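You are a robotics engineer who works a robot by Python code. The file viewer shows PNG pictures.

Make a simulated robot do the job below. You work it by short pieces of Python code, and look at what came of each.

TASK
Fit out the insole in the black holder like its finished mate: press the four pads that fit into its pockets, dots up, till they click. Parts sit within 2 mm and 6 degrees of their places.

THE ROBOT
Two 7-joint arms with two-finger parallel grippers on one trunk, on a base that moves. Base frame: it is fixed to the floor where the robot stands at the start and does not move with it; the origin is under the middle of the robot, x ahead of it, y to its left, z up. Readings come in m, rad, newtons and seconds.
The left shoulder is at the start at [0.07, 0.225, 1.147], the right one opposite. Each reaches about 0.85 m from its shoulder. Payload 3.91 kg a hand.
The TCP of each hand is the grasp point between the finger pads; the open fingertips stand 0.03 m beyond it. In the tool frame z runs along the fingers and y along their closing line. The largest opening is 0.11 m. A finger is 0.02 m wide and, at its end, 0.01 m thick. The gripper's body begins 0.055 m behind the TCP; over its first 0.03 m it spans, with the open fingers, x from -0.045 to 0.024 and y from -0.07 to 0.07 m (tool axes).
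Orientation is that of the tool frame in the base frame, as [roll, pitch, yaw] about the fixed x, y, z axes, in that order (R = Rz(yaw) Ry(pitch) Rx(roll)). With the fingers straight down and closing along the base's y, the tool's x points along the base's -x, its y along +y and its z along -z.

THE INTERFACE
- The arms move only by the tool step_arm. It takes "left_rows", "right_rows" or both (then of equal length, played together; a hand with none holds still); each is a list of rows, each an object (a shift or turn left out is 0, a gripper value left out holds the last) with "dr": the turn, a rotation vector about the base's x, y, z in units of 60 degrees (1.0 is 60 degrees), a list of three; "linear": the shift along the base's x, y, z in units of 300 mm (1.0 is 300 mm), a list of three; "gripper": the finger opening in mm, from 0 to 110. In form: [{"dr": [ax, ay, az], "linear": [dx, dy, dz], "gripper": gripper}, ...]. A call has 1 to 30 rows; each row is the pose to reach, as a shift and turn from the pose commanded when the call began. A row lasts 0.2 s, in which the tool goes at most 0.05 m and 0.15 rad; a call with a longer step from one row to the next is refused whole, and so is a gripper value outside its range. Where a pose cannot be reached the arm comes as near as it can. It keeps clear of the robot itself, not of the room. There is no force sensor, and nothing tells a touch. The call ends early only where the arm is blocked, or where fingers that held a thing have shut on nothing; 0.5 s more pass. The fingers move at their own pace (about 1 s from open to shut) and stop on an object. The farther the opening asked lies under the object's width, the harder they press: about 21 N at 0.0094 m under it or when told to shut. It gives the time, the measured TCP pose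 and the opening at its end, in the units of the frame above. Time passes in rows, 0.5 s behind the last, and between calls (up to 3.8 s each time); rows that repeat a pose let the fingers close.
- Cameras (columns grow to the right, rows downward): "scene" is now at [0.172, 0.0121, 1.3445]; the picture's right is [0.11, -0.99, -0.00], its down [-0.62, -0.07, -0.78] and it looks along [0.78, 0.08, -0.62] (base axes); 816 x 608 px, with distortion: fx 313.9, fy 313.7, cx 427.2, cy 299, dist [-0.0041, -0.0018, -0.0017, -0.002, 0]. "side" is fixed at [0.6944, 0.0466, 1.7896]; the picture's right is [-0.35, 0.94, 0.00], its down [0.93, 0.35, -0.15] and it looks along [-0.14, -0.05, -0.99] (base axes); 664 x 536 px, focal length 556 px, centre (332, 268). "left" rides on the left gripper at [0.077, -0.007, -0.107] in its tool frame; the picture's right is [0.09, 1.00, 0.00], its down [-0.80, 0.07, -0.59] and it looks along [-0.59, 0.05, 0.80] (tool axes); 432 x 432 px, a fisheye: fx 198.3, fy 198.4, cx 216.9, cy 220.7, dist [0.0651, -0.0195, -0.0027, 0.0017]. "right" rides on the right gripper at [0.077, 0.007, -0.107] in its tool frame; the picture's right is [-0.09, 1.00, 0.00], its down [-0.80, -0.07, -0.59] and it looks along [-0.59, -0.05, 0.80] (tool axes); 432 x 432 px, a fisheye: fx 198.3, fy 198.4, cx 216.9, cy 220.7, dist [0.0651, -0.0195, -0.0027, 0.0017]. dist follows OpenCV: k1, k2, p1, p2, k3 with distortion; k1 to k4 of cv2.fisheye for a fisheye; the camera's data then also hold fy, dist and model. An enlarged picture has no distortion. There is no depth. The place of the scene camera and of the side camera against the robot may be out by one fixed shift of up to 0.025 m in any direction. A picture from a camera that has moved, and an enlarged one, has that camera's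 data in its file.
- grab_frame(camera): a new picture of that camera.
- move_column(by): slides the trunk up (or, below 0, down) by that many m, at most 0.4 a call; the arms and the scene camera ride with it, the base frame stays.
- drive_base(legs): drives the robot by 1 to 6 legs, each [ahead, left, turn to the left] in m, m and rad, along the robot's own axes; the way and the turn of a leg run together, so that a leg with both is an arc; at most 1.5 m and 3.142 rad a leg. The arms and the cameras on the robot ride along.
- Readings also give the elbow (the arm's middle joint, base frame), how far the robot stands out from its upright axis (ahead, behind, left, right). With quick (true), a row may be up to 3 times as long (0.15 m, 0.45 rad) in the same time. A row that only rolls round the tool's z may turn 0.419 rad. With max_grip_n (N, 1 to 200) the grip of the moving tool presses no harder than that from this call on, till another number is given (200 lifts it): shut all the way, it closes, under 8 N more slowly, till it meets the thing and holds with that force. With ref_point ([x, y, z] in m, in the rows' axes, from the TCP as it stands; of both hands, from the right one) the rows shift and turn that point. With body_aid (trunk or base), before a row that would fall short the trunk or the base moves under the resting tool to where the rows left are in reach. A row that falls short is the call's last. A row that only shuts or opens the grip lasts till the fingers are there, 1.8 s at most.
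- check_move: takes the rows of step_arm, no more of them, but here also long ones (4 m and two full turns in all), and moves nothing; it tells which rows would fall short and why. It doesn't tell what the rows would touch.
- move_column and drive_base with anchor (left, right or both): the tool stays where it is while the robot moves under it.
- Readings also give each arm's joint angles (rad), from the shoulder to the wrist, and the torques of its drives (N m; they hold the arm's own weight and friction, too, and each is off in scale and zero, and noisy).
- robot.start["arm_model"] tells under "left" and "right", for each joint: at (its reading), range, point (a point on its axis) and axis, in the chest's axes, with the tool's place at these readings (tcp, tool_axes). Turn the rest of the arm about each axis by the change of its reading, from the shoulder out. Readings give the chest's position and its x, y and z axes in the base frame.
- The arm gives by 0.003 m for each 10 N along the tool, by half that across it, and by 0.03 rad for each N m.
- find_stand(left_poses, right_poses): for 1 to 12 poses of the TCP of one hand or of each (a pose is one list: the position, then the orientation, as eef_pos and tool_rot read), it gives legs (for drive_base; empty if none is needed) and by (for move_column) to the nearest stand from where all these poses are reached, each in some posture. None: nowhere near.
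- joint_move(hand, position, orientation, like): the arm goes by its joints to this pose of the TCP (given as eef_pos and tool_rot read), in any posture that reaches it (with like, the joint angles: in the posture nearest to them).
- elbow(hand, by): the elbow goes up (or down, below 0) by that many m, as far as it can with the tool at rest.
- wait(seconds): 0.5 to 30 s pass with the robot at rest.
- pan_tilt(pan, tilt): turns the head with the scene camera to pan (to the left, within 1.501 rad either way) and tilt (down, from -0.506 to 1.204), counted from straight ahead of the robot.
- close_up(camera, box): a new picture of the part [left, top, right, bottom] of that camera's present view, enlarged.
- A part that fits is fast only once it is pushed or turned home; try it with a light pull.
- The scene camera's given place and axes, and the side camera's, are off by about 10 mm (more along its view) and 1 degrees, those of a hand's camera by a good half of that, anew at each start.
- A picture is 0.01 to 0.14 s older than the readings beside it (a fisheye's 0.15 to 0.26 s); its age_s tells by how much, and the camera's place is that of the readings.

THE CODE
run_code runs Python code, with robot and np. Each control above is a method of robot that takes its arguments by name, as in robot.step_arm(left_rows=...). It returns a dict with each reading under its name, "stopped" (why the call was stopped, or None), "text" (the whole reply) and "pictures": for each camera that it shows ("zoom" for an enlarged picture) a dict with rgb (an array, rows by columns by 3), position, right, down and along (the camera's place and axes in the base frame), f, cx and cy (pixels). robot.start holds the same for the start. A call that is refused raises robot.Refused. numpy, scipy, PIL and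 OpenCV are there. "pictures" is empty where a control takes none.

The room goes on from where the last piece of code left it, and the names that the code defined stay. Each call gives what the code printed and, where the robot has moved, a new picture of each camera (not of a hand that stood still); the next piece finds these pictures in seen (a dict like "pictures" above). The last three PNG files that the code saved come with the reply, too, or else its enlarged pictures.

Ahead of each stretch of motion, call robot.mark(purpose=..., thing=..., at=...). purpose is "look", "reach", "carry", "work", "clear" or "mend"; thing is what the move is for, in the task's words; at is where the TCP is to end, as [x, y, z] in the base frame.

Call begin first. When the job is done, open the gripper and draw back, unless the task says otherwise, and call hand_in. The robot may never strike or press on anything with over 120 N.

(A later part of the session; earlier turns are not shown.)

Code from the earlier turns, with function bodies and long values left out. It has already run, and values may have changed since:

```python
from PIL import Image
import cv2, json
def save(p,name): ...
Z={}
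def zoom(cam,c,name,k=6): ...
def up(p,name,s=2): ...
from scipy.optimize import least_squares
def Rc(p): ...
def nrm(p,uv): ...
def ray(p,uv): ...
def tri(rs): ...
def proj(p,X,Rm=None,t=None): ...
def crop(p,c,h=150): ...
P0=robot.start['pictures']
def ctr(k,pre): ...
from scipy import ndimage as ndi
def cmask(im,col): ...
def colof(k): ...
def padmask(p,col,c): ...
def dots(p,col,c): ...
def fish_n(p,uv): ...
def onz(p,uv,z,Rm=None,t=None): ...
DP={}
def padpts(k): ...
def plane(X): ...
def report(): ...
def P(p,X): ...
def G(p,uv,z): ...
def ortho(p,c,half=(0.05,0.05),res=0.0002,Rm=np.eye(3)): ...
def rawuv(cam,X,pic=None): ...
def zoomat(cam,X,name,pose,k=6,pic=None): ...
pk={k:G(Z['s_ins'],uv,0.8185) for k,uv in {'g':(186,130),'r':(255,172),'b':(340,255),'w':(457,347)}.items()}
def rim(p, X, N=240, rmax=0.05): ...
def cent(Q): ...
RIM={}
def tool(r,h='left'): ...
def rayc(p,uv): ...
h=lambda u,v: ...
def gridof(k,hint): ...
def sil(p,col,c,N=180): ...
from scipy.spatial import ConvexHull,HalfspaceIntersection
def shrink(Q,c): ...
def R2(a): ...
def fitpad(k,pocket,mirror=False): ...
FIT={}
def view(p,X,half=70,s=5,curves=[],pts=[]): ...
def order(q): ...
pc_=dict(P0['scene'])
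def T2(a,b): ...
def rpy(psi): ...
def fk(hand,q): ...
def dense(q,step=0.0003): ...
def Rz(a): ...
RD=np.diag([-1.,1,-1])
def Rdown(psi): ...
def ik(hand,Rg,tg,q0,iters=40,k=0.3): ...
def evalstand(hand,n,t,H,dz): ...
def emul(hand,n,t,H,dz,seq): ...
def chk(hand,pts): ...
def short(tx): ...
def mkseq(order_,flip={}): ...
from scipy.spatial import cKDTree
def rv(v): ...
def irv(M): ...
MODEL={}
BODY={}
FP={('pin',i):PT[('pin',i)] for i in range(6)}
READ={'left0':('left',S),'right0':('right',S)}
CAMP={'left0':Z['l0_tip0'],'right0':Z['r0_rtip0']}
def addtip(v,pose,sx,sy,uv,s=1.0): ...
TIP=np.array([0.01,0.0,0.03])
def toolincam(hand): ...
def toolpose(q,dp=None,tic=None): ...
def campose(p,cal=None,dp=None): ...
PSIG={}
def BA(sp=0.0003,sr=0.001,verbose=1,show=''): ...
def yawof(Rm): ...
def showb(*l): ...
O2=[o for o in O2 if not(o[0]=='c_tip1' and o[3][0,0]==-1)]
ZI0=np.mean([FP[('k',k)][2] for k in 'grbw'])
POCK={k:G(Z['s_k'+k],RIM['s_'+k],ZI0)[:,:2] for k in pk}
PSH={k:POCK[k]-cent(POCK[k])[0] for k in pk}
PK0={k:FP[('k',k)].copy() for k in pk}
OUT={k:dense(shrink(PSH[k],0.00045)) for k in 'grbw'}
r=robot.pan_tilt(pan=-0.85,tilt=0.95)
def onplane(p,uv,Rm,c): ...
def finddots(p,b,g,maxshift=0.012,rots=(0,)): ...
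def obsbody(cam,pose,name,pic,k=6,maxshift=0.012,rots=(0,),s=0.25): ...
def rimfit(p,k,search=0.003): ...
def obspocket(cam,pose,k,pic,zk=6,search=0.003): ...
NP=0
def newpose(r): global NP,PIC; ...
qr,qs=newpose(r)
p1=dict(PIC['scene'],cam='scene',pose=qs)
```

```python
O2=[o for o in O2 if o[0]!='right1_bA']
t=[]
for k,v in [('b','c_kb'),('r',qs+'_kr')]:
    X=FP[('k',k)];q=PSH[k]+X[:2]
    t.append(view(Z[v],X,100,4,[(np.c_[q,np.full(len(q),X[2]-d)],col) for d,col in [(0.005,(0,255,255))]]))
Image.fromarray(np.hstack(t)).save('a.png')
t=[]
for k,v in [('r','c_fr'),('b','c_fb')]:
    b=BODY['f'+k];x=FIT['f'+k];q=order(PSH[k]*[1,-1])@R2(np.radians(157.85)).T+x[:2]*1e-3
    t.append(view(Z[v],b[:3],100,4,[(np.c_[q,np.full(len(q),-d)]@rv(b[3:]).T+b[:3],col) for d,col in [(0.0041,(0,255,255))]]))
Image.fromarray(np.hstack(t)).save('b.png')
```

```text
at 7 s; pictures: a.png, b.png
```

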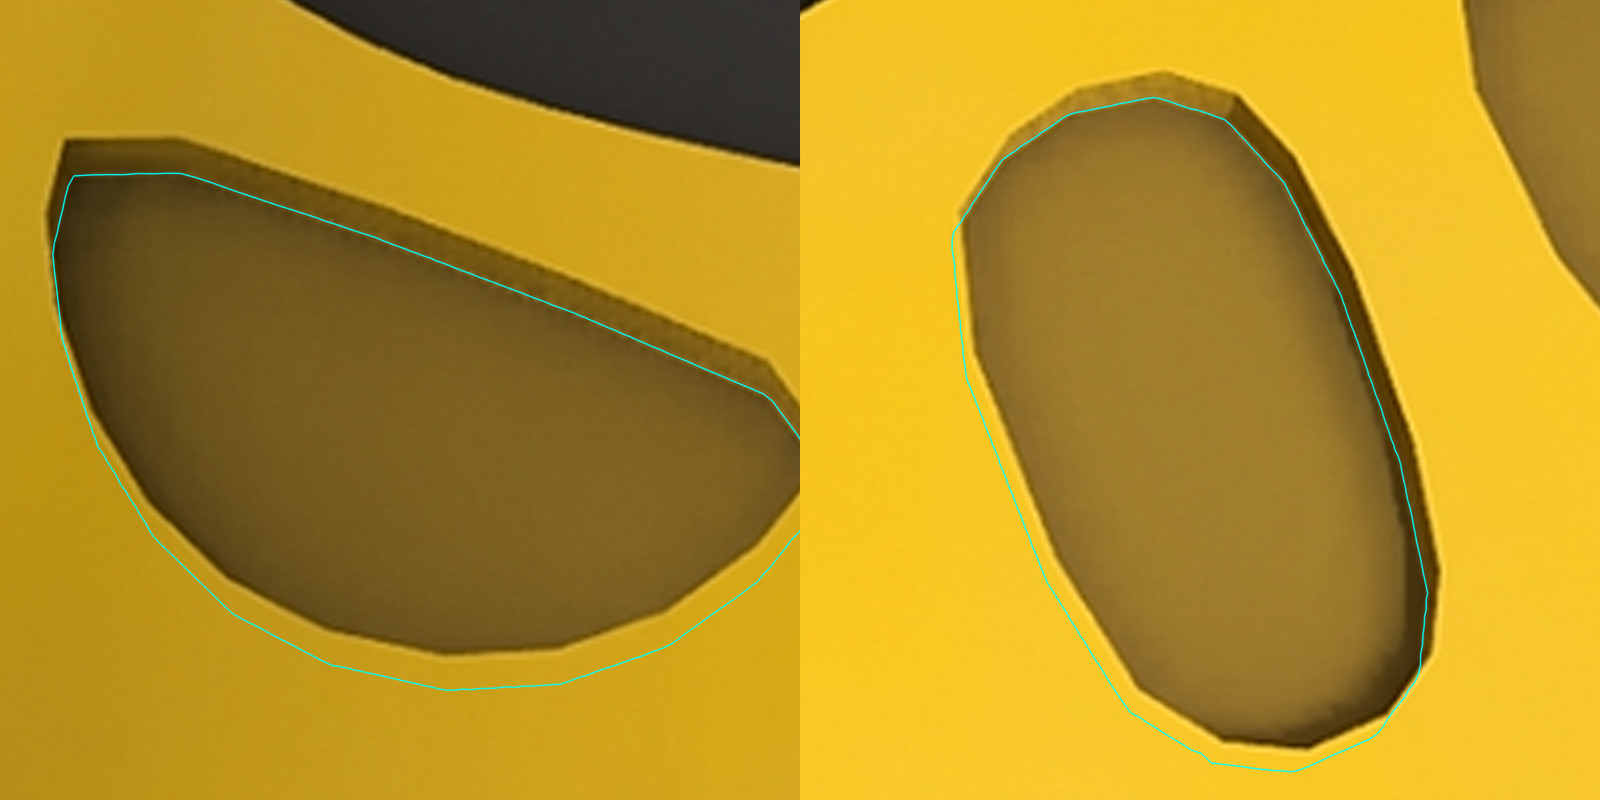

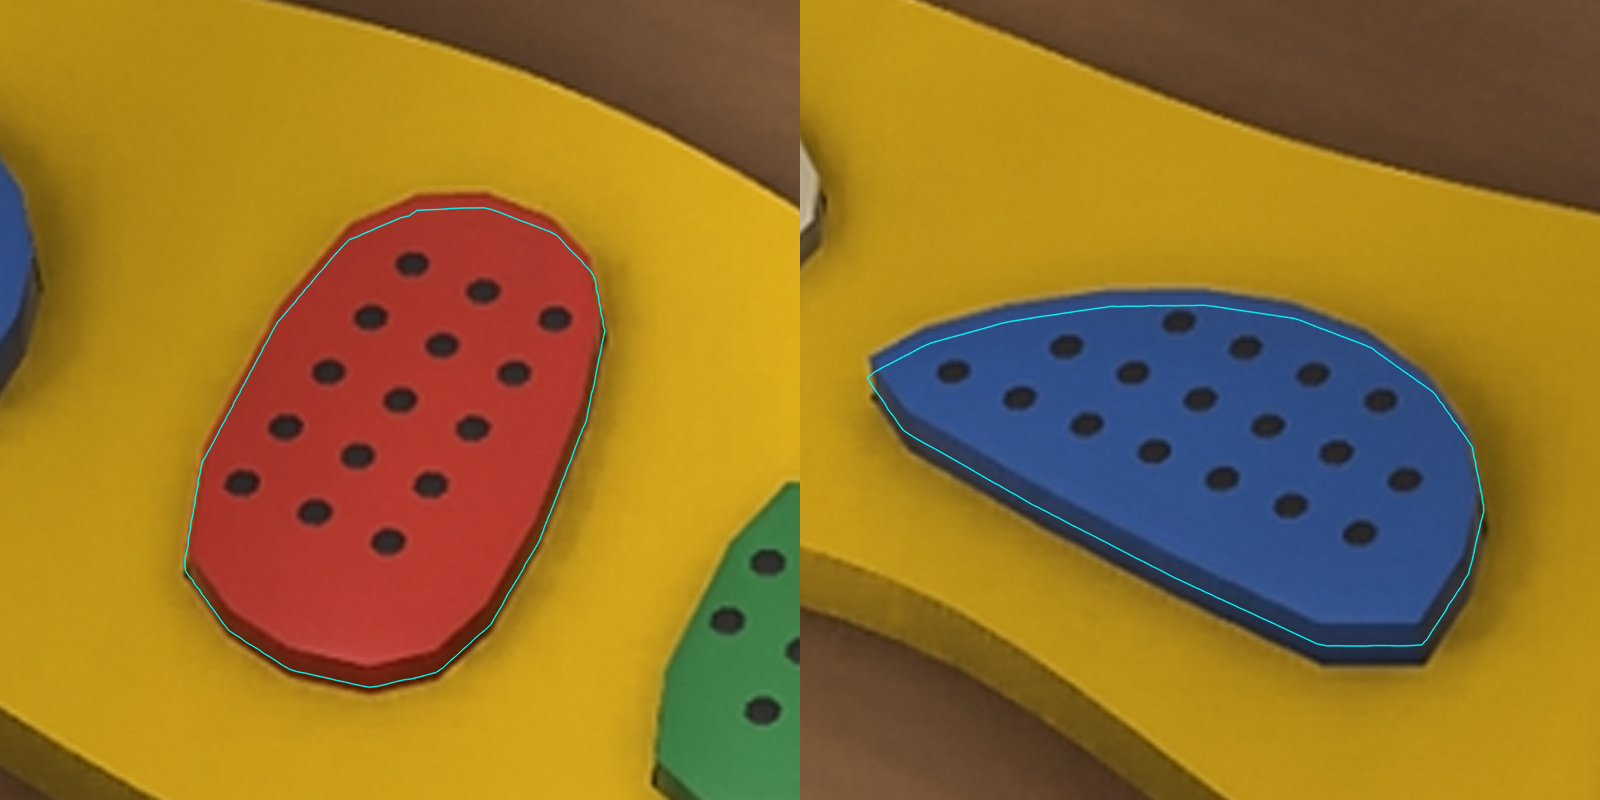

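```python
from math import comb
GR={'g':(-43.5,0.003),'r':(-33,0.003),'b':(72,-0.002),'w':(66,0.005)}
def gripframe(k,flip=0,depth=0.0051):
    psi,dx=GR[k];q=OUT[k]@R2(np.radians(psi));m=np.abs(q[:,0]-dx)<0.01;y=q[m,1]
    return Rdown(psi+flip),np.r_[R2(np.radians(psi))@[dx,(y.max()+y.min())/2],0.03-depth],np.ptp(y)
def grippose(name,k,flip=0,depth=0.0051):
    b=BODY[name];Rb=rv(b[3:]);Rg,tg,w=gripframe(k,flip,depth);return Rb@Rg,b[:3]+Rb@tg,w
def path(R0,t0,R1,t1,ctrl=[],grip=None,vmax=0.042,wmax=0.135,nmin=3,turn=(0,1),gspan=(0,1),g0=None):
    Pn=np.array([t0]+list(ctrl)+[t1]);n=len(Pn)-1;u=np.linspace(0,1,601)
    X=sum(comb(n,i)*(u**i*(1-u)**(n-i))[:,None]*Pn[i] for i in range(n+1));w=irv(R1@R0.T)
    s=np.r_[0,np.cumsum(np.linalg.norm(np.diff(X,axis=0),axis=1))];sn=s/s[-1] if s[-1]>1e-6 else u
    a=np.clip((sn-turn[0])/(turn[1]-turn[0]),0,1)
    c=np.r_[0,np.cumsum(np.maximum(np.maximum(np.diff(s)/vmax,np.diff(a)*np.linalg.norm(w)/wmax),1e-9))]
    N=max(nmin,int(np.ceil(c[-1]+2)));ra=min(2,N/2);tt_=np.linspace(0,N,N*40+1);vel=np.minimum(1,np.minimum(tt_,N-tt_)/ra);pr=np.r_[0,np.cumsum((vel[1:]+vel[:-1])/2)];pr=pr[40::40]/pr[-1]
    rows=[]
    for p_ in pr:
        x=np.array([np.interp(p_*c[-1],c,X[:,i]) for i in range(3)]);aa=np.interp(p_*c[-1],c,a)
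        row={'linear':[float(v) for v in (x-t0)/0.3],'dr':[float(v) for v in w*aa/np.radians(60)]}
        if grip is not None:
            sp=np.interp(p_*c[-1],c,sn)
            if sp>=gspan[0]: row['gripper']=float(grip)
        rows.append(row)
    return rows
def run(rows,**kw):
    global r
    c=robot.check_move(right_rows=rows)['text']
    if 'every row' not in c: print(c);raise RuntimeError('not in reach')
    r=robot.step_arm(right_rows=rows,**kw)
    print(len(rows),'rows; stopped',r['stopped'],'t',r['time'],r['right_eef_pos'],r['right_tool_rot'],'gap',r['right_finger_gap'],'\n q',r['right_joint angles'],'tau',r['right_joint torques'],'chest',r['chest position'])
    LOG.append(r);return r
LOG=[]
Rg,tg,w=grippose('g','g');print(tg,w,yawof(Rg@RD))
R0,t0=toolpose(qr)
robot.mark(purpose='reach',thing='green pad',at=[float(v) for v in tg])
run(path(R0,t0,Rg,tg+[0,0,0.02],ctrl=[np.array([0.74,0.14,1.05]),tg+[0,0,0.09]],grip=45,gspan=(0.1,1)))
qr,qs=newpose(r)
for k in ['g','rB','fg','fr','fb','fw']:
    obsbody('scene',qs,k,PIC['scene']);obsbody('right',qr,k,PIC['right'],k=4)
BA(show=str(NP))
def showtool(q):
    R_,t_=toolpose(q);print(q,t_,'psi %.2f'%yawof(R_@RD),'axis',R_[:,2]);return R_,t_
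showtool(qr);showb('g')
save(Z[qr+'_g'],'a.png');save(Z[qs+'_g'],'b.png')
```

```text
[0.8225 0.1456 0.8487] 0.02495807587152225 30.206399320899624
11 rows; stopped None t 10.2 [0.8243, 0.1438, 0.8716] [-3.141, -0.001, -2.62] gap 0.0454 
 q [1.691, 0.681, -2.173, 1.344, -1.072, 0.202, 1.785] tau [18.13, 0.12, 7.49, -2.28, -0.04, -0.1, -0.05] chest [0.265, 0.4069, 1.2462]
right2 cam in tool [  77.3    8.1 -106.9] [-2.2  0.1 -0.2]
scene2_g 7/7 [ 0.1 -0.2] | right2_g 7/7 [0.6 1.3] | scene2_rB 15/15 [0.4 0.1] | right2_rB 15/15 [-1.4  0.4] | scene2_fg 7/7 [0.2 0.1] | right2_fg refused
scene2_fr 15/15 [0.1 0.1] | right2_fr refused
scene2_fb 17/17 [0.1 0.1] | right2_fb 17/17 [-2.2  0.5] | scene2_fw 15/15 [0.2 0.2] | right2_fw 15/15 [-2.2  1.1] | scene2_g g 3.6 | right2_g g 0.6 | scene2_rB rB 0.3 | right2_rB rB 0.3 | scene2_fg fg 0.3 | scene2_fr fr 0.3 | scene2_fb fb 0.3 | right2_fb fb 0.3 | scene2_fw fw 0.2 | right2_fw fw 0.3 | 
side [ 2.76 14.31  3.15  6.38  3.24 10.73] sd [0.68 0.83 0.43 0.87 0.7  0.96]
scene [-14.24  -8.32   8.45  -2.67  -1.37  -2.2 ] sd [0.59 0.51 0.44 0.87 1.01 1.08]
left [ 0.81 -4.17 -2.72 -1.09  1.75 -3.24] sd [0.4  0.39 0.36 1.99 1.98 1.64]
right [ 0.91  3.56  9.47  2.81 -3.99  8.84] sd [0.16 0.2  0.31 0.9  0.89 0.83]
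right2 [-0.48 -0.09  0.52 -0.32 -0.79 -0.59]
scene2 [ 0.05 -0.03  0.03 -0.14  0.09  0.09]
tip [ 9.7729  0.9285 29.9929]
right2 [0.8235 0.1443 0.8707] psi 29.90 axis [-0.0011  0.0001 -1.    ]
g [0.8198 0.1438 0.8244] yaw 73.74 normal [-0.0003  0.0003  1.    ]
at 10 s; pictures: scene, right, side, a.png, b.png
```

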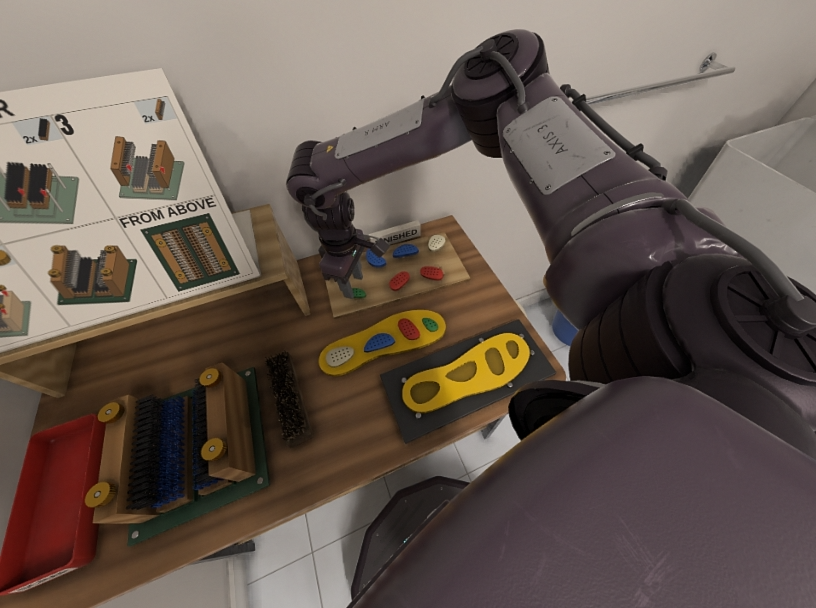

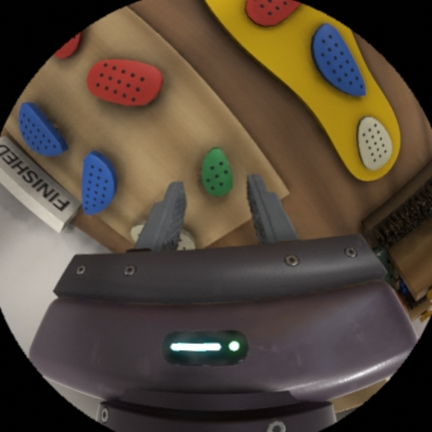

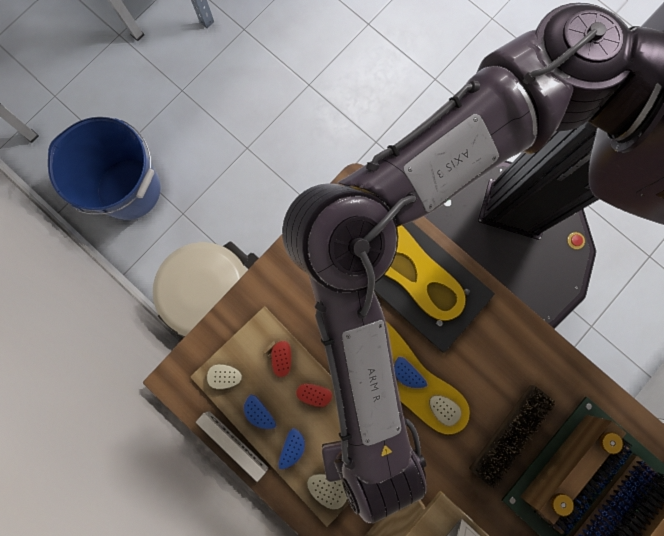

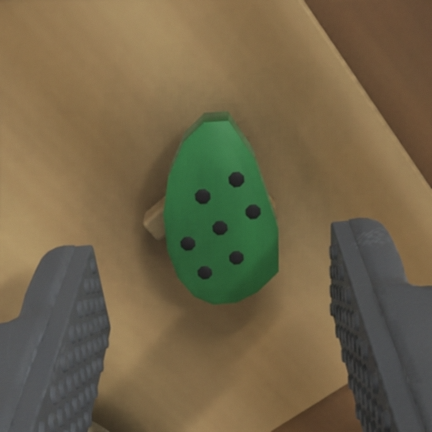

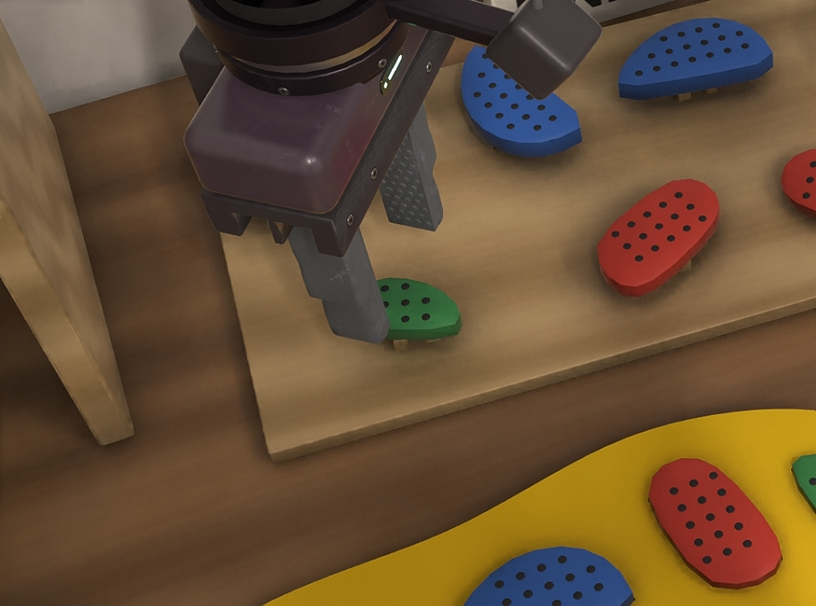

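```python
def prune(th=1.0):
    for i,o in enumerate(O2):
        if o[1]=='body' and len(o[3])>4:
            b=BODY[o[2]];e=P(Z[o[0]],o[3]@rv(b[3:]).T+b[:3])-o[4];e=np.linalg.norm(e-np.median(e,0),axis=1);m=e<max(0.35,4*np.median(e))
            if m.sum()>=4 and not m.all(): O2[i]=(o[0],o[1],o[2],o[3][m],o[4][m],o[5])
_BA=BA
def BA(**kw):
    _BA(sp=0.0006,sr=0.002,verbose=0);prune();_BA(sp=0.0006,sr=0.002,**kw)
for k in ['bA','bB']: obsbody('right',qr,k,PIC['right'],k=4)
BA(show=str(NP));showtool(qr);showb('g')
def tipcurves(q,gap=None):
    R_,t_=toolpose(q);gap=READ[q][1]['right_finger_gap'] if gap is None else gap;o=[]
    for s in(-1,1):
        y=s*(gap/2+TIP[1]);o.append((np.array([[TIP[0],y,0.03],[-TIP[0],y,0.03],[-TIP[0],y,0.0],[TIP[0],y,0.0]])@R_.T+t_,(0,255,255)))
    return o
Image.fromarray(view(Z[qr+'_g'],(216,216),216,2.5,tipcurves(qr))).save('a.png')
Image.fromarray(view(Z[qs+'_g'],(400,260),110,5,tipcurves(qr))).save('b.png')
```

```text
right2_bA refused
right2_bB 17/17 [0.1 0.1] | scene2_g g 3.6 | 
scene2_g g 0.5 | right2_g g 0.6 | scene2_rB rB 0.3 | right2_rB rB 0.3 | scene2_fg fg 0.3 | scene2_fr fr 0.3 | scene2_fb fb 0.3 | right2_fb fb 0.3 | scene2_fw fw 0.3 | right2_fw fw 0.3 | right2_bB bB 0.4 | 
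side [ 2.81 14.32  3.13  6.28  3.14 10.87] sd [0.74 0.88 0.52 0.89 0.72 1.14]
scene [-14.34  -8.31   8.51  -2.49  -1.34  -1.95] sd [0.79 0.7  0.64 1.38 1.53 1.58]
left [ 0.82 -4.17 -2.7  -1.14  1.63 -3.19] sd [0.4  0.39 0.36 2.   2.01 1.66]
right [ 0.9   3.57  9.52  2.9  -3.95  9.01] sd [0.21 0.24 0.32 1.27 1.2  0.92]
right2 [-0.6   0.03  0.59 -0.12 -0.71 -0.51]
scene2 [ 0.05 -0.08  0.06 -0.24  0.09  0.08]
tip [ 9.7701  0.9188 29.9924]
right2 [0.8237 0.1443 0.8707] psi 29.90 axis [-0.0013  0.0001 -1.    ]
g [0.8199 0.1438 0.8244] yaw 73.74 normal [-0.0002  0.0004  1.    ]
at 10 s; pictures: a.png, b.png
```

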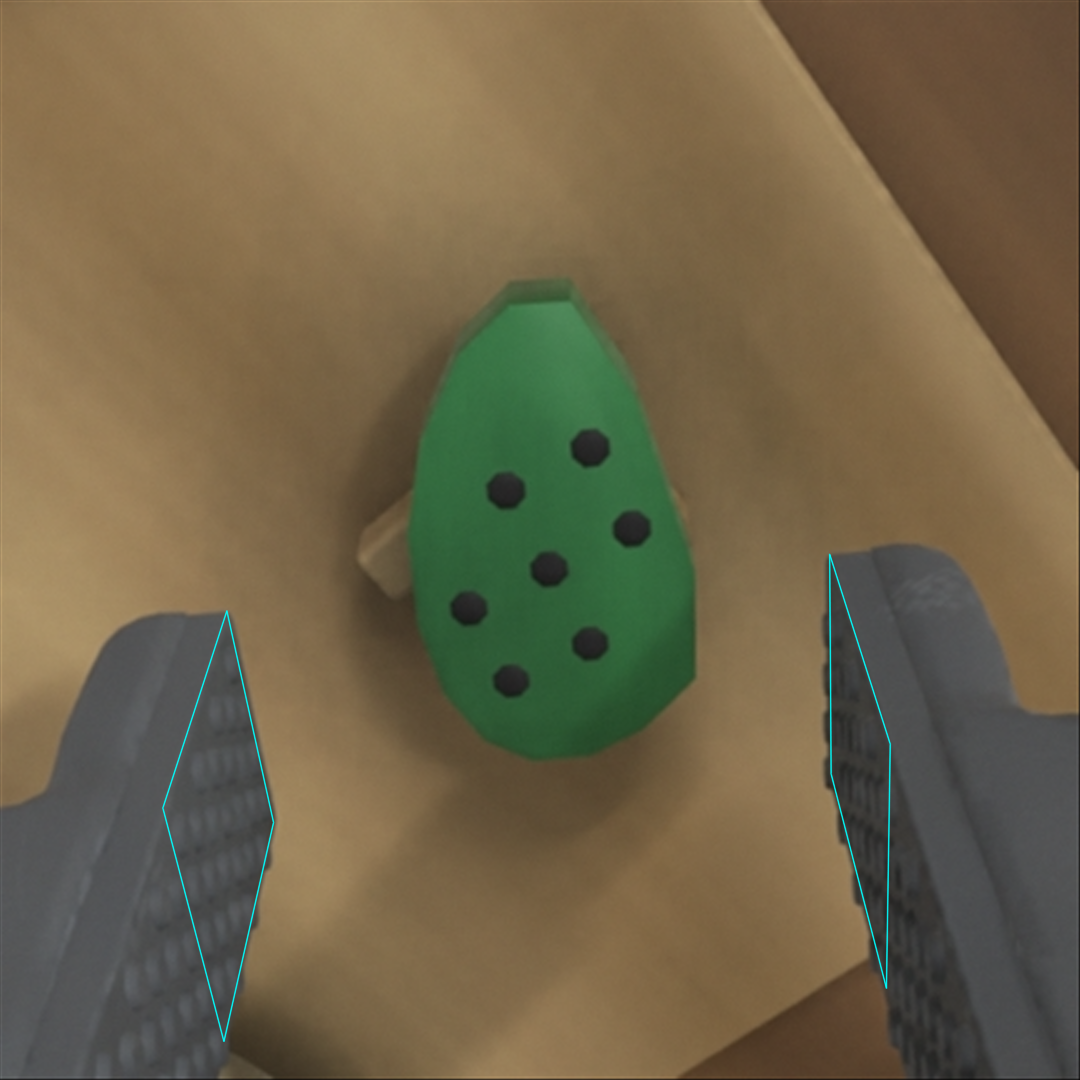

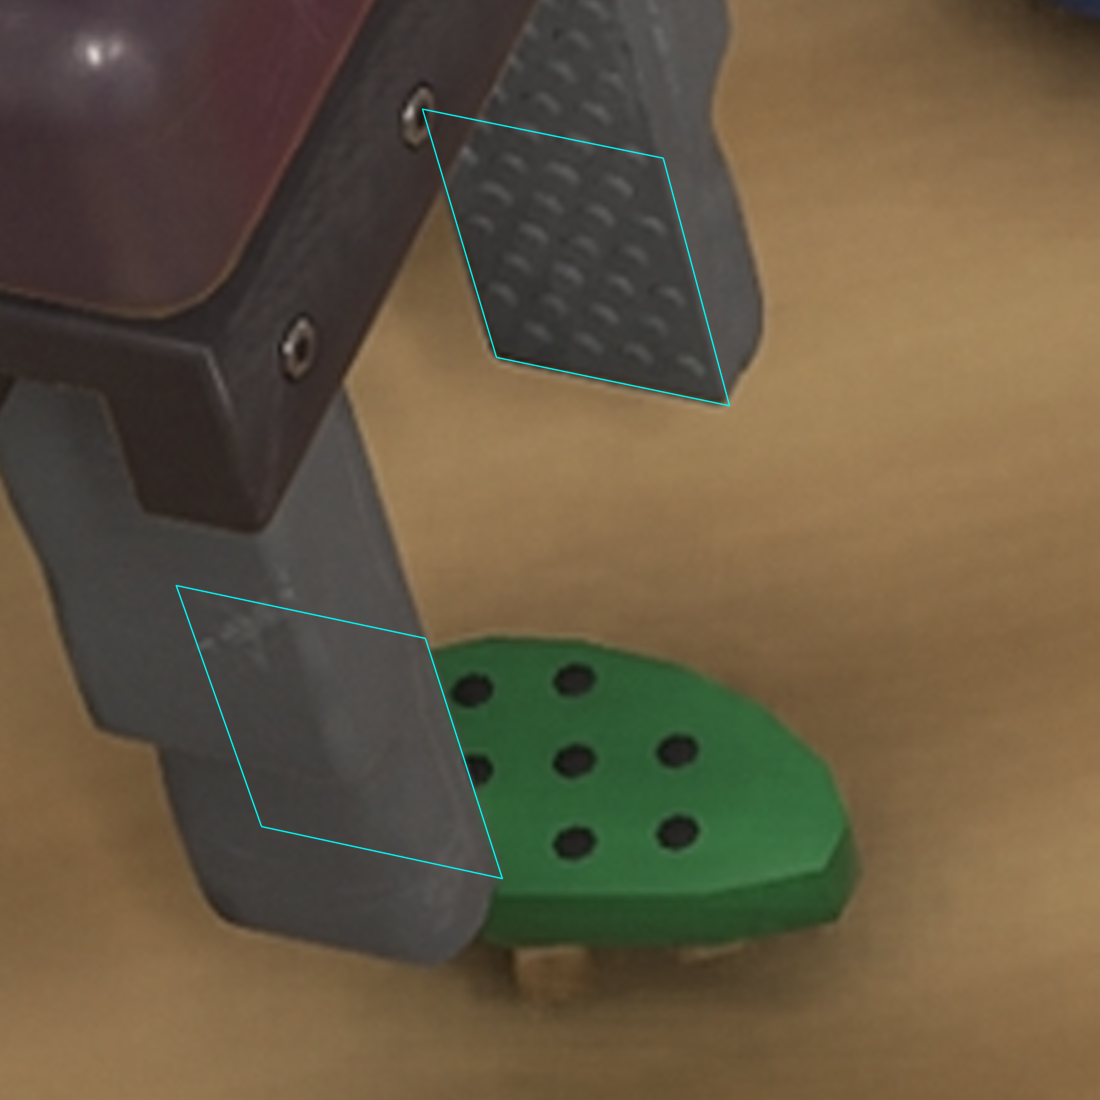

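```python
def vuv(c,half,s,u,v): return (u/s-half+c[0],v/s-half+c[1])
for sx,sy,uv in [(1,-1,(229,611)),(-1,-1,(276,822)),(1,1,(828,555))]: addtip(qr+'_g',qr,sx,sy,vuv((216,216),216,2.5,*uv))
for sx,sy,uv in [(1,-1,(728,406)),(-1,-1,(494,357))]: addtip(qs+'_g',qr,sx,sy,vuv((400,260),110,5,*uv))
BA(verbose=0)
Rg,tg,w=grippose('g','g',depth=0.0053);R0,t0=toolpose(qr)
rows=path(R0,t0,Rg,tg,vmax=0.012);rows.append(dict(rows[-1]));rows.append(dict(rows[-1],gripper=0))
run(rows,max_grip_n=12)
def inhand(name,q):
    R_,t_=toolpose(q);b=BODY[name];Rb=rv(b[3:]);return Rb.T@R_,Rb.T@(t_-b[:3])
def showin(name,k,q):
    Rh,th=inhand(name,q);psi=yawof(Rh@RD)
    print(name,'tool in pad: psi %.2f'%psi,'axis',Rh[:,2],'tip',np.round((th+Rh[:,2]*0.03)@Rz(GR[k][0])*1000,2))
def newbody(name,b): BODY[name]=np.array(b,float).copy();return name
qr,qs=newpose(r);cur=newbody('g@%d'%NP,BODY['g'])
for k in [cur,'rB','bB','fb','fw']:
    obsbody('scene',qs,k,PIC['scene']);obsbody('right',qr,k,PIC['right'],k=4)
BA(verbose=0);showtool(qr);print(tg);showb('g',cur);showin(cur,'g',qr)
Image.fromarray(view(Z[qr+'_'+cur],(216,216),216,2,tipcurves(qr))).save('a.png')
Image.fromarray(view(Z[qs+'_'+cur],BODY[cur][:3],100,4,tipcurves(qr))).save('b.png')
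```

```text
6 rows; stopped None t 13.2 [0.8227, 0.147, 0.8491] [3.139, 0.009, -2.61] gap 0.024 
 q [1.641, 0.67, -2.169, 1.323, -1.031, 0.182, 1.777] tau [18.05, -0.59, 7.94, -2.83, -0.17, 0.07, -0.04] chest [0.2649, 0.4067, 1.2462]
right3 cam in tool [  77.2    6.  -108.4] [0.1 2.9 0.9]
scene3_g@3 4/7 [0.8 1.1] | right3_g@3 6/7 [ 0.7 -0.3] | scene3_rB 15/15 [ 0.3 -0.1] | right3_rB 15/15 [ 1.6 -0.7] | scene3_bB none | right3_bB 17/17 [1.7 1.7] | scene3_fb 17/17 [ 0.2 -0.1] | right3_fb 17/17 [1.3 0.1] | scene3_fw 15/15 [ 0.2 -0. ] | right3_fw refused
scene3_g@3 g@3 5.7 | 
scene3_g@3 g@3 5.6 | 
right3 [0.8215 0.1464 0.8492] psi 30.41 axis [ 0.0025  0.0044 -1.    ]
[0.8225 0.1454 0.849 ]
g [0.8205 0.1438 0.8244] yaw 73.74 normal [-0.0003  0.0004  1.    ]
g@3 [0.8191 0.1449 0.8246] yaw 73.64 normal [-0.0038  0.0024  1.    ]
g@3 tool in pad: psi -43.23 axis [ 0.0062  0.0032 -1.    ] tip [ 2.99  0.16 -5.41]
at 13 s; pictures: scene, right, side, a.png, b.png
```

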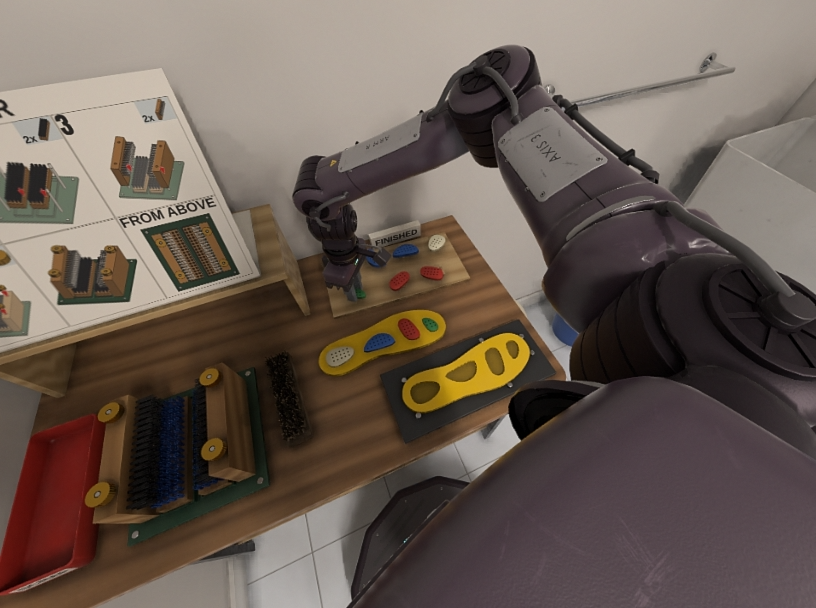

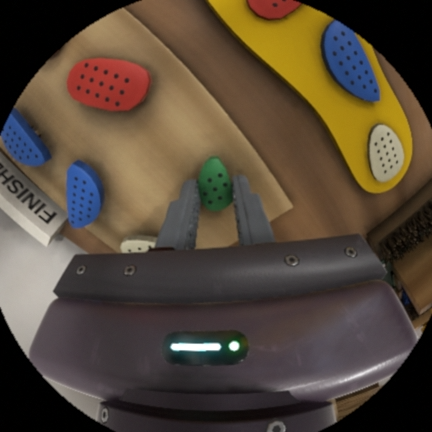

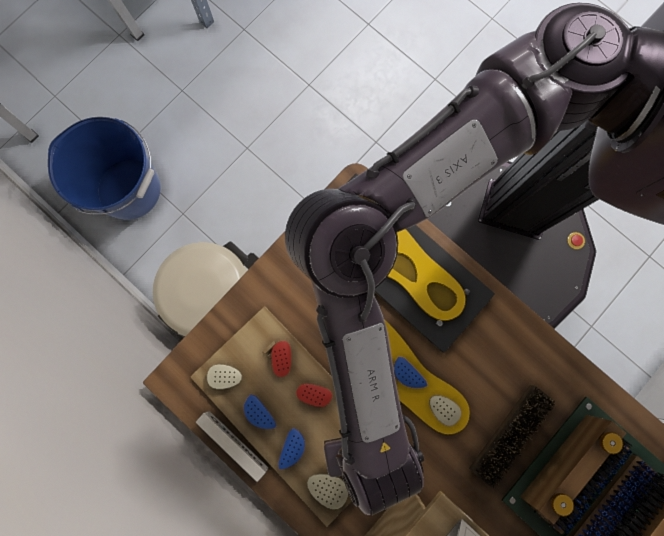

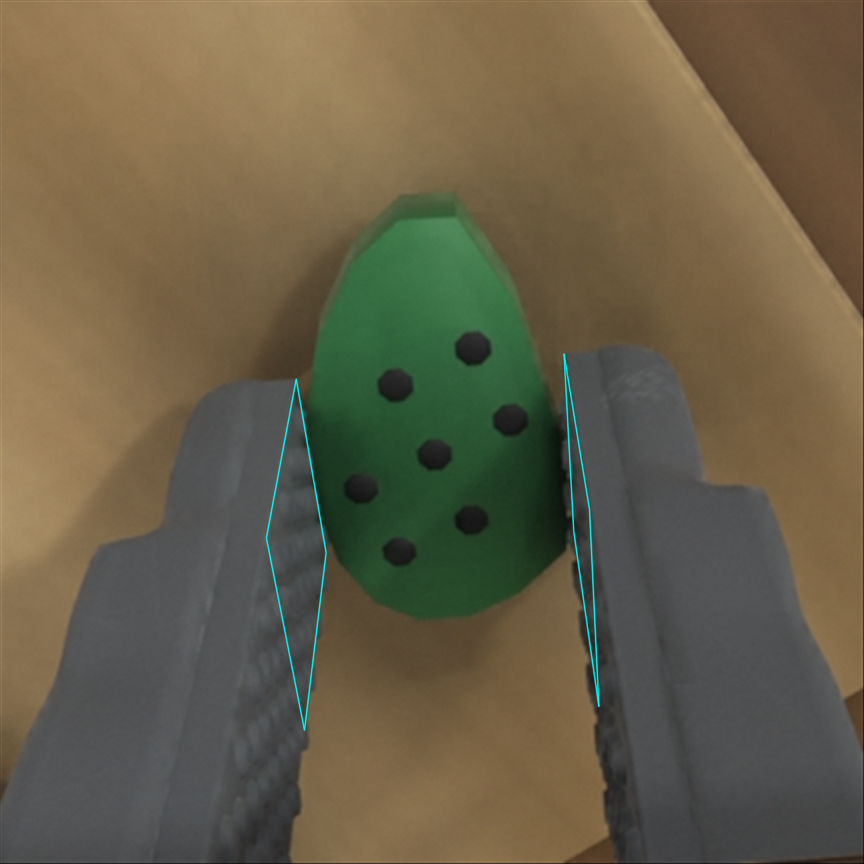

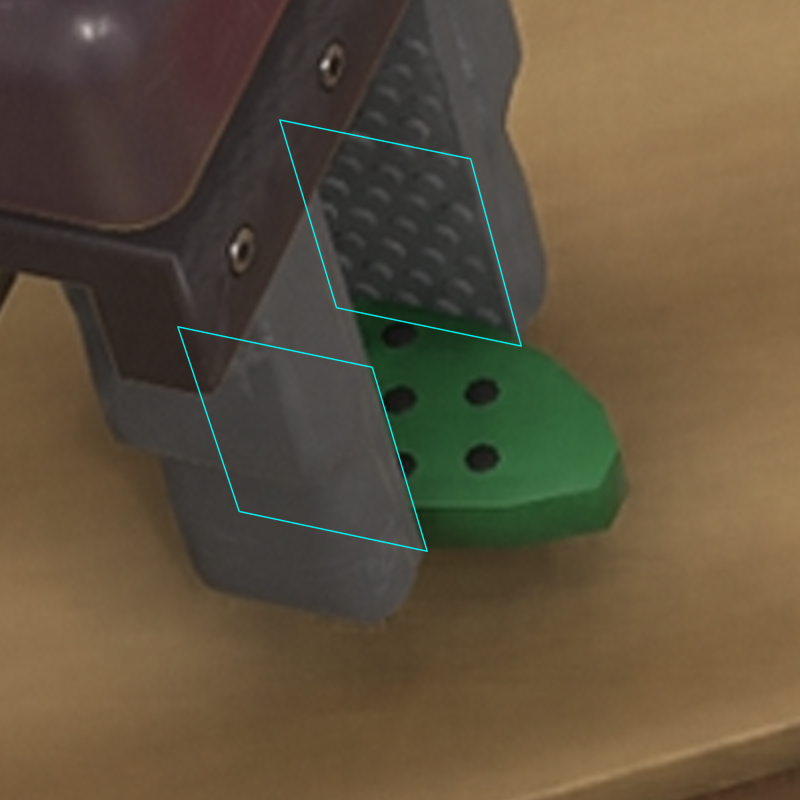

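```python
O2[:]=[o for o in O2 if o[0]!='scene3_g@3']
TH={'g':0.0086,'r':0.0086,'b':0.0106,'w':0.0086}
def insyaw():
    a=np.array([PK0[k][:2] for k in 'grbw']);b=np.array([FP[('k',k)][:2] for k in 'grbw']);a=a-a.mean(0);b=b-b.mean(0)
    return np.degrees(np.angle(((b[:,0]+1j*b[:,1])*np.conj(a[:,0]+1j*a[:,1])).sum()))
def placepose(name,k,q,hgt):
    Rh,th=inhand(name,q);Rb=Rz(insyaw());return Rb@Rh,FP[('k',k)]+[0,0,TH[k]+hgt]+Rb@th
R0,t0=toolpose(qr);R1,t1=placepose(cur,'g',qr,0.008)
robot.mark(purpose='carry',thing='green pad',at=[float(v) for v in placepose(cur,'g',qr,-0.003)[1]])
Hh=inhand(cur,qr)
run(path(R0,t0,R1,t1,ctrl=[t0+[0,0,0.09],t1+[0,0,0.07]],turn=(0.06,0.95),vmax=0.036))
def heldbody(base,Hh,q):
    R_,t_=toolpose(q);Rb=R_@Hh[0].T;return newbody('%s@%d'%(base,NP),np.r_[t_-Rb@Hh[1],irv(Rb)])
qr,qs=newpose(r);cur=heldbody('g',Hh,qr)
obsbody('right',qr,cur,PIC['right'],k=5,maxshift=0.005)
for k in ['fg','fr','fb','fw',cur]: obsbody('scene',qs,k,PIC['scene'],maxshift=0.005)
for k in 'grbw': obspocket('scene',qs,k,PIC['scene']);obspocket('right',qr,k,PIC['right'],zk=4)
BA(show=str(NP));showtool(qr);print(t1);showb(cur);showin(cur,'g',qr);print(FP[('k','g')],insyaw())
```

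```text
14 rows; stopped None t 17.2 [0.4769, 0.0064, 0.8616] [3.137, -0.002, 2.394] gap 0.024 
 q [1.525, 2.047, -2.066, 2.302, -1.136, -0.33, 2.543] tau [-0.13, 1.27, 6.23, 2.1, 0.0, -0.06, 0.01] chest [0.2625, 0.4062, 1.2464]
right4 cam in tool [  76.7    7.2 -108. ] [ 2.2 -0.3 -0.7]
right4_g@4 7/7 [0.1 0.1] | scene4_fg 7/7 [0.  0.1] | scene4_fr 15/15 [0.1 0.1] | scene4_fb 17/17 [0.1 0.1] | scene4_fw 15/15 [0.1 0.1] | scene4_g@4 5/7 [ 0.6 -0.6] | scene4_kg none None | right4_kg none [0.34 0.52] | scene4_kr [0.09 0.1 ] bias 0.02 frac 0.88 | right4_kr [-0.52  0.79] bias -0.02 frac 0.93 | scene4_kb [0.19 0.14] bias -0.01 frac 0.85 | right4_kb [-0.56  0.78] bias -0.15 frac 0.77 | scene4_kw [0.09 0.02] bias 0.01 frac 0.89 | right4_kw refused
scene4_g@4 g@4 2.9 | 
right4_g@4 g@4 0.9 | scene4_fg fg 0.2 | scene4_fr fr 0.4 | scene4_fb fb 0.3 | scene4_fw fw 0.2 | scene4_g@4 g@4 0.7 | scene4_kr ('k', 'r') 0.5 | right4_kr ('k', 'r') 0.5 | scene4_kb ('k', 'b') 0.4 | right4_kb ('k', 'b') 0.5 | scene4_kw ('k', 'w') 0.6 | 
side [ 2.94 14.45  3.21  5.95  3.06 11.37] sd [0.7  0.84 0.46 0.85 0.69 0.98]
scene [-14.91  -8.36   8.68  -2.48  -1.02  -1.51] sd [0.64 0.57 0.51 1.08 1.2  1.25]
left [ 0.88 -4.18 -2.61 -1.2   1.33 -2.92] sd [0.4  0.38 0.36 1.99 1.98 1.64]
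right [ 1.17  3.57  9.9   3.01 -4.34  9.22] sd [0.18 0.21 0.3  1.08 1.02 0.85]
right4 [-0.01  0.28  0.4  -1.45 -0.35  0.41]
scene4 [-0.   -0.02 -0.11 -0.02  0.16 -0.06]
tip [ 9.7607  0.8843 29.9919]
right4 [0.4776 0.006  0.8619] psi -42.82 axis [ 0.0013  0.0018 -1.    ]
[0.4776 0.0054 0.8618]
g@4 [0.4751 0.0083 0.838 ] yaw 0.21 normal [ 0.0124 -0.0019  0.9999]
g@4 tool in pad: psi -43.04 axis [ 0.0137 -0.0001 -0.9999] tip [ 3.43  0.04 -6.04]
[0.4753 0.0077 0.8206] 0.00022139372695402723
at 17 s; pictures: scene, right, side, 223_zoom.png, 224_zoom.png, 225_zoom.png
```

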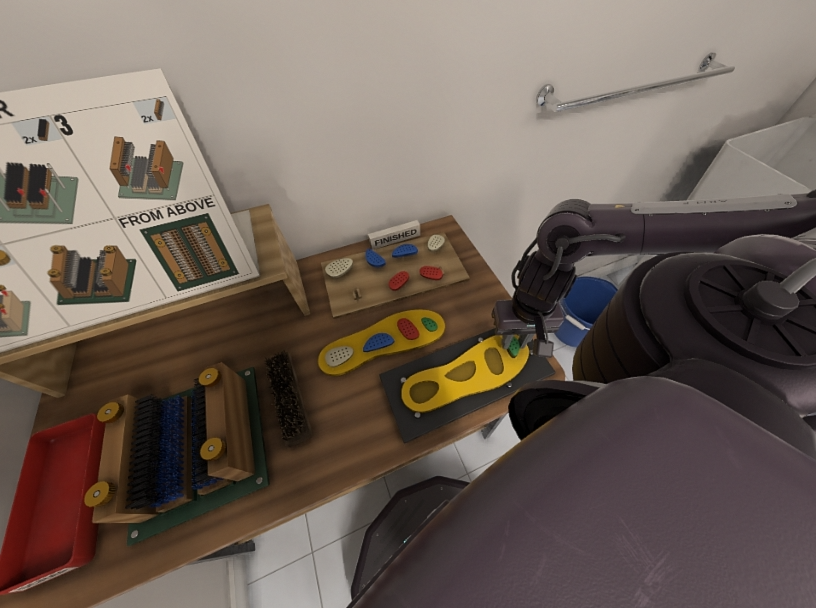

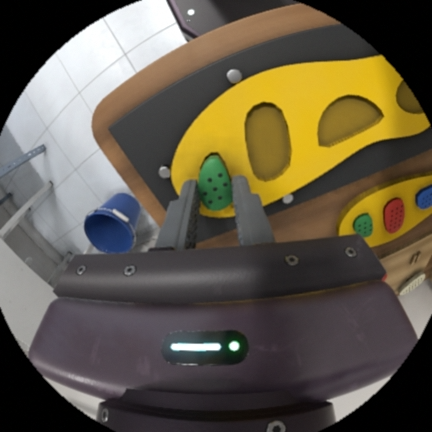

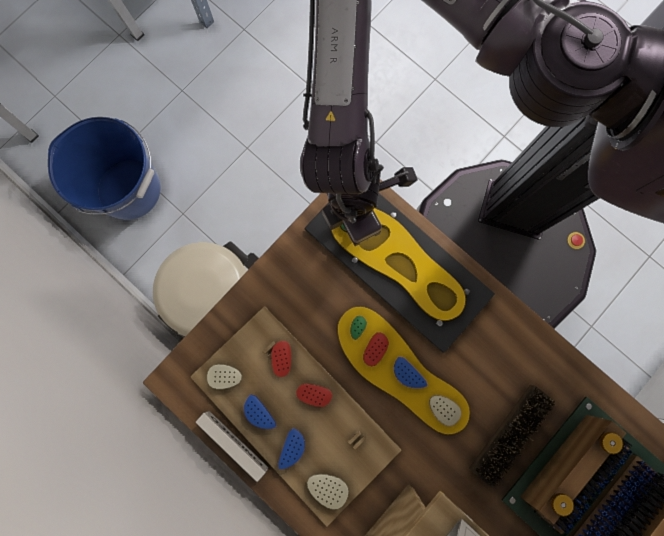

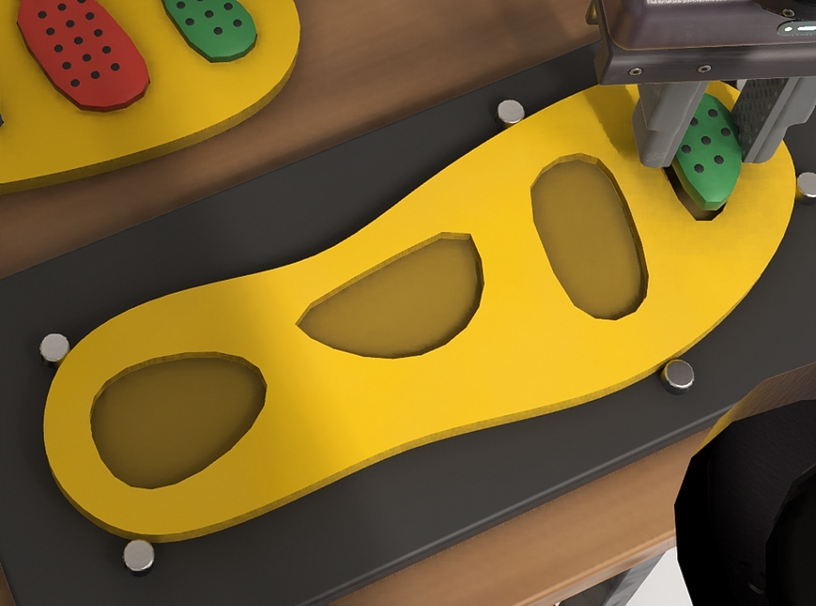

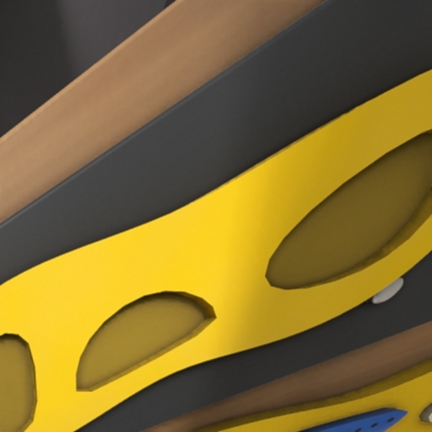

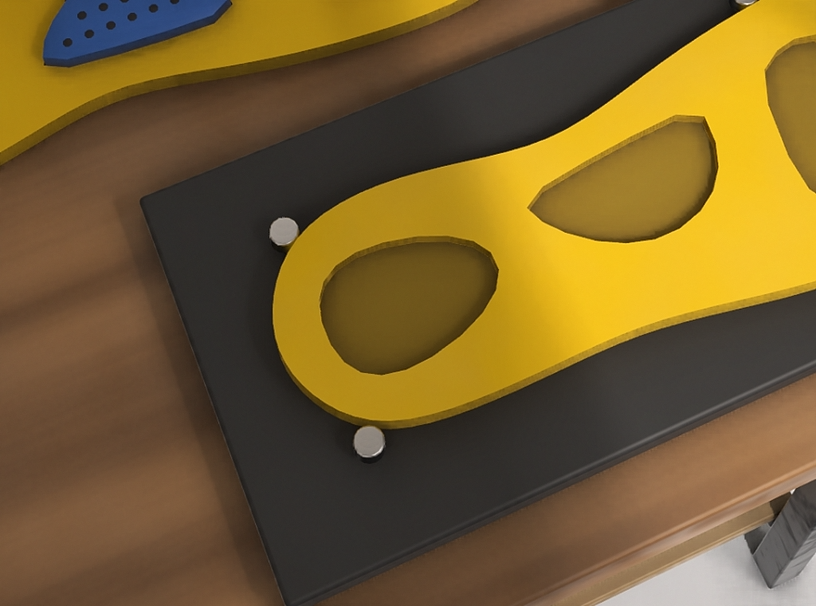

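```python
def pinfit(p,X):
    im=ortho(p,X,(0.008,0.008),0.0001).astype(float);V=im.min(2);n=V.shape[0];c=np.array([80.,80.])
    for it in range(2):
        pts=[]
        for a in np.linspace(0,2*np.pi,64,endpoint=False):
            d=np.array([np.cos(a),np.sin(a)]);s=np.arange(20,66,0.5);q=c+s[:,None]*d;v=ndi.map_coordinates(V,[q[:,1],q[:,0]],order=1,mode='nearest')
            gr=ndi.gaussian_filter1d(v,3,order=1);j=gr.argmin()
            if 6<j<len(s)-7 and v[j-6]-v[j+6]>30: pts.append(q[j])
        if len(pts)<45: return None
        pts=np.array(pts);s=least_squares(lambda x:np.linalg.norm(pts-x[:2],axis=1)-x[2],[*c,44],loss='cauchy',f_scale=0.7);c=s.x[:2]
    if (np.abs(s.fun)<1.5).sum()<42: return None
    return np.array([c[0]-80,80-c[1],0])*1e-4,s.x[2]*0.1
def obspin(cam,pose,i,pic):
    v=pose+'_pin%d'%i;X=FP[('pin',i)]
    try: p=zoomat(cam,X,v,pose,6,pic)
    except robot.Refused: return
    o=pinfit(p,X);O2[:]=[x for x in O2 if x[0]!=v]
    if o is None: print(v,'none',end=' | ');return
    print(v,np.round(o[0][:2]*1000,2),round(o[1],2),end=' | ');O2.append((v,'pt',('pin',i),None,P(p,X+o[0])[None],0.35))
for v in ['s_kg','s_kw','c_kg','c_kw','l0_kg','l0_kr','l0_kw','scene1_kr','scene1_kw','right1_kg','right1_kr','right1_kw']:
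    p=Z[v]
    for i in range(6):
        X=FP[('pin',i)];uv=P(p,X)
        if (uv>25).all() and (uv<np.array(p['rgb'].shape[1::-1])-25).all():
            o=pinfit(p,X)
            if o is not None: print(v,i,np.round(o[0][:2]*1000,2),round(o[1],2),end=' | ');O2.append((v,'pt',('pin',i),None,P(p,X+o[0])[None],0.3))
print()
for i in range(6): obspin('right',qr,i,PIC['right']);obspin('scene',qs,i,PIC['scene'])
BA(show=qr);showtool(qr);showb(cur);showin(cur,'g',qr);showin('g@3','g','right3');print(FP[('k','g')],insyaw())
def padcurves(name,k,b=None):
    b=BODY[name] if b is None else b;q=OUT[k][::3];return [(np.c_[q,np.full(len(q),-z)]@rv(b[3:]).T+b[:3],c) for z,c in [(0.0016,(255,255,255)),(TH[k],(255,0,255))]]
def pockcurve(k): X=FP[('k',k)];return [(np.c_[PSH[k]+X[:2],np.full(len(PSH[k]),X[2])],(255,0,0))]
def look(name,k,hs=70):
    cv=tipcurves(qr)+padcurves(name,k)+pockcurve(k)
    a=view(Z[qr+'_'+name],(216,216),216,2,cv);b=view(Z[qs+'_'+name],BODY[name][:3],108,4,cv)
    Image.fromarray(np.hstack([a,b])).save('a.png')
look(cur,'g')
```

```text
s_kg 0 [ 0.17 -0.09] 4.73 | s_kg 2 [0.4  0.14] 4.73 | s_kg 5 [0.02 0.04] 4.76 | s_kw 4 [-0.01  0.01] 4.76 | c_kg 0 [-0.06  0.05] 4.82 | c_kg 1 [0.07 0.03] 4.83 | c_kg 2 [ 0.09 -0.09] 4.82 | c_kg 5 [-0.14 -0.12] 4.7 | c_kw 3 [ 0.37 -0.09] 4.79 | c_kw 4 [-0.3  -0.05] 4.75 | l0_kg 0 [0.14 0.15] 4.77 | l0_kg 1 [0.28 0.1 ] 4.76 | l0_kg 2 [0.33 0.06] 4.82 | l0_kg 5 [-0.19  0.15] 4.79 | l0_kr 0 [0.09 0.18] 4.8 | l0_kr 1 [0.26 0.14] 4.77 | l0_kr 2 [0.37 0.11] 4.79 | l0_kr 5 [-0.16  0.11] 4.79 | l0_kw 3 [0.48 0.09] 4.78 | l0_kw 4 [-0.14  0.12] 4.76 | scene1_kr 0 [0.05 0.05] 4.76 | scene1_kr 1 [0.2  0.13] 4.79 | scene1_kr 2 [0.21 0.16] 4.83 | scene1_kr 5 [-0.2   0.02] 4.76 | scene1_kw 3 [0.38 0.01] 4.77 | scene1_kw 4 [-0.29  0.09] 4.79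 | right1_kw 3 [0.51 0.07] 4.88 | right1_kw 4 [-0.16  0.08] 4.98 | 
right4_pin0 none | scene4_pin0 none | right4_pin1 [0.26 0.22] 4.71 | scene4_pin1 none | right4_pin2 none | scene4_pin2 [0.3  0.09] 4.86 | scene4_pin3 [0.36 0.07] 4.77 | scene4_pin4 [-0.37  0.15] 4.79 | right4_pin5 [-0.36 -0.05] 4.69 | scene4_pin5 [-0.22 -0.07] 4.71 | 
right4_g@4 g@4 1.0 | right4_kr ('k', 'r') 0.7 | right4_kb ('k', 'b') 0.2 | right4_pin1 ('pin', 1) 0.3 | right4_pin5 ('pin', 5) 0.4 | 
side [ 2.88 14.4   3.23  5.92  3.1  11.3 ] sd [0.68 0.76 0.44 0.76 0.67 0.98]
scene [-14.97  -8.37   8.71  -2.5   -0.92  -1.56] sd [0.63 0.56 0.5  1.07 1.19 1.25]
left [ 0.89 -4.21 -2.61 -1.31  1.28 -2.97] sd [0.39 0.37 0.35 1.95 1.95 1.63]
right [ 1.18  3.55  9.88  2.88 -4.37  9.16] sd [0.17 0.21 0.3  1.04 0.99 0.84]
right4 [ 0.    0.27  0.29 -1.93 -0.62  0.2 ]
tip [ 9.7614  0.8872 29.9919]
right4 [0.4775 0.006  0.8621] psi -42.82 axis [ 0.0014  0.0012 -1.    ]
g@4 [0.4751 0.0083 0.8381] yaw 0.22 normal [ 0.0121 -0.001   0.9999]
g@4 tool in pad: psi -43.04 axis [ 0.0135  0.0002 -0.9999] tip [ 3.41  0.04 -6.01]
g@3 tool in pad: psi -43.20 axis [ 0.0143  0.0061 -0.9999] tip [ 3.12  0.17 -5.55]
[0.4753 0.0076 0.8206] 0.0031961749517835417
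at 17 s; pictures: a.png
```

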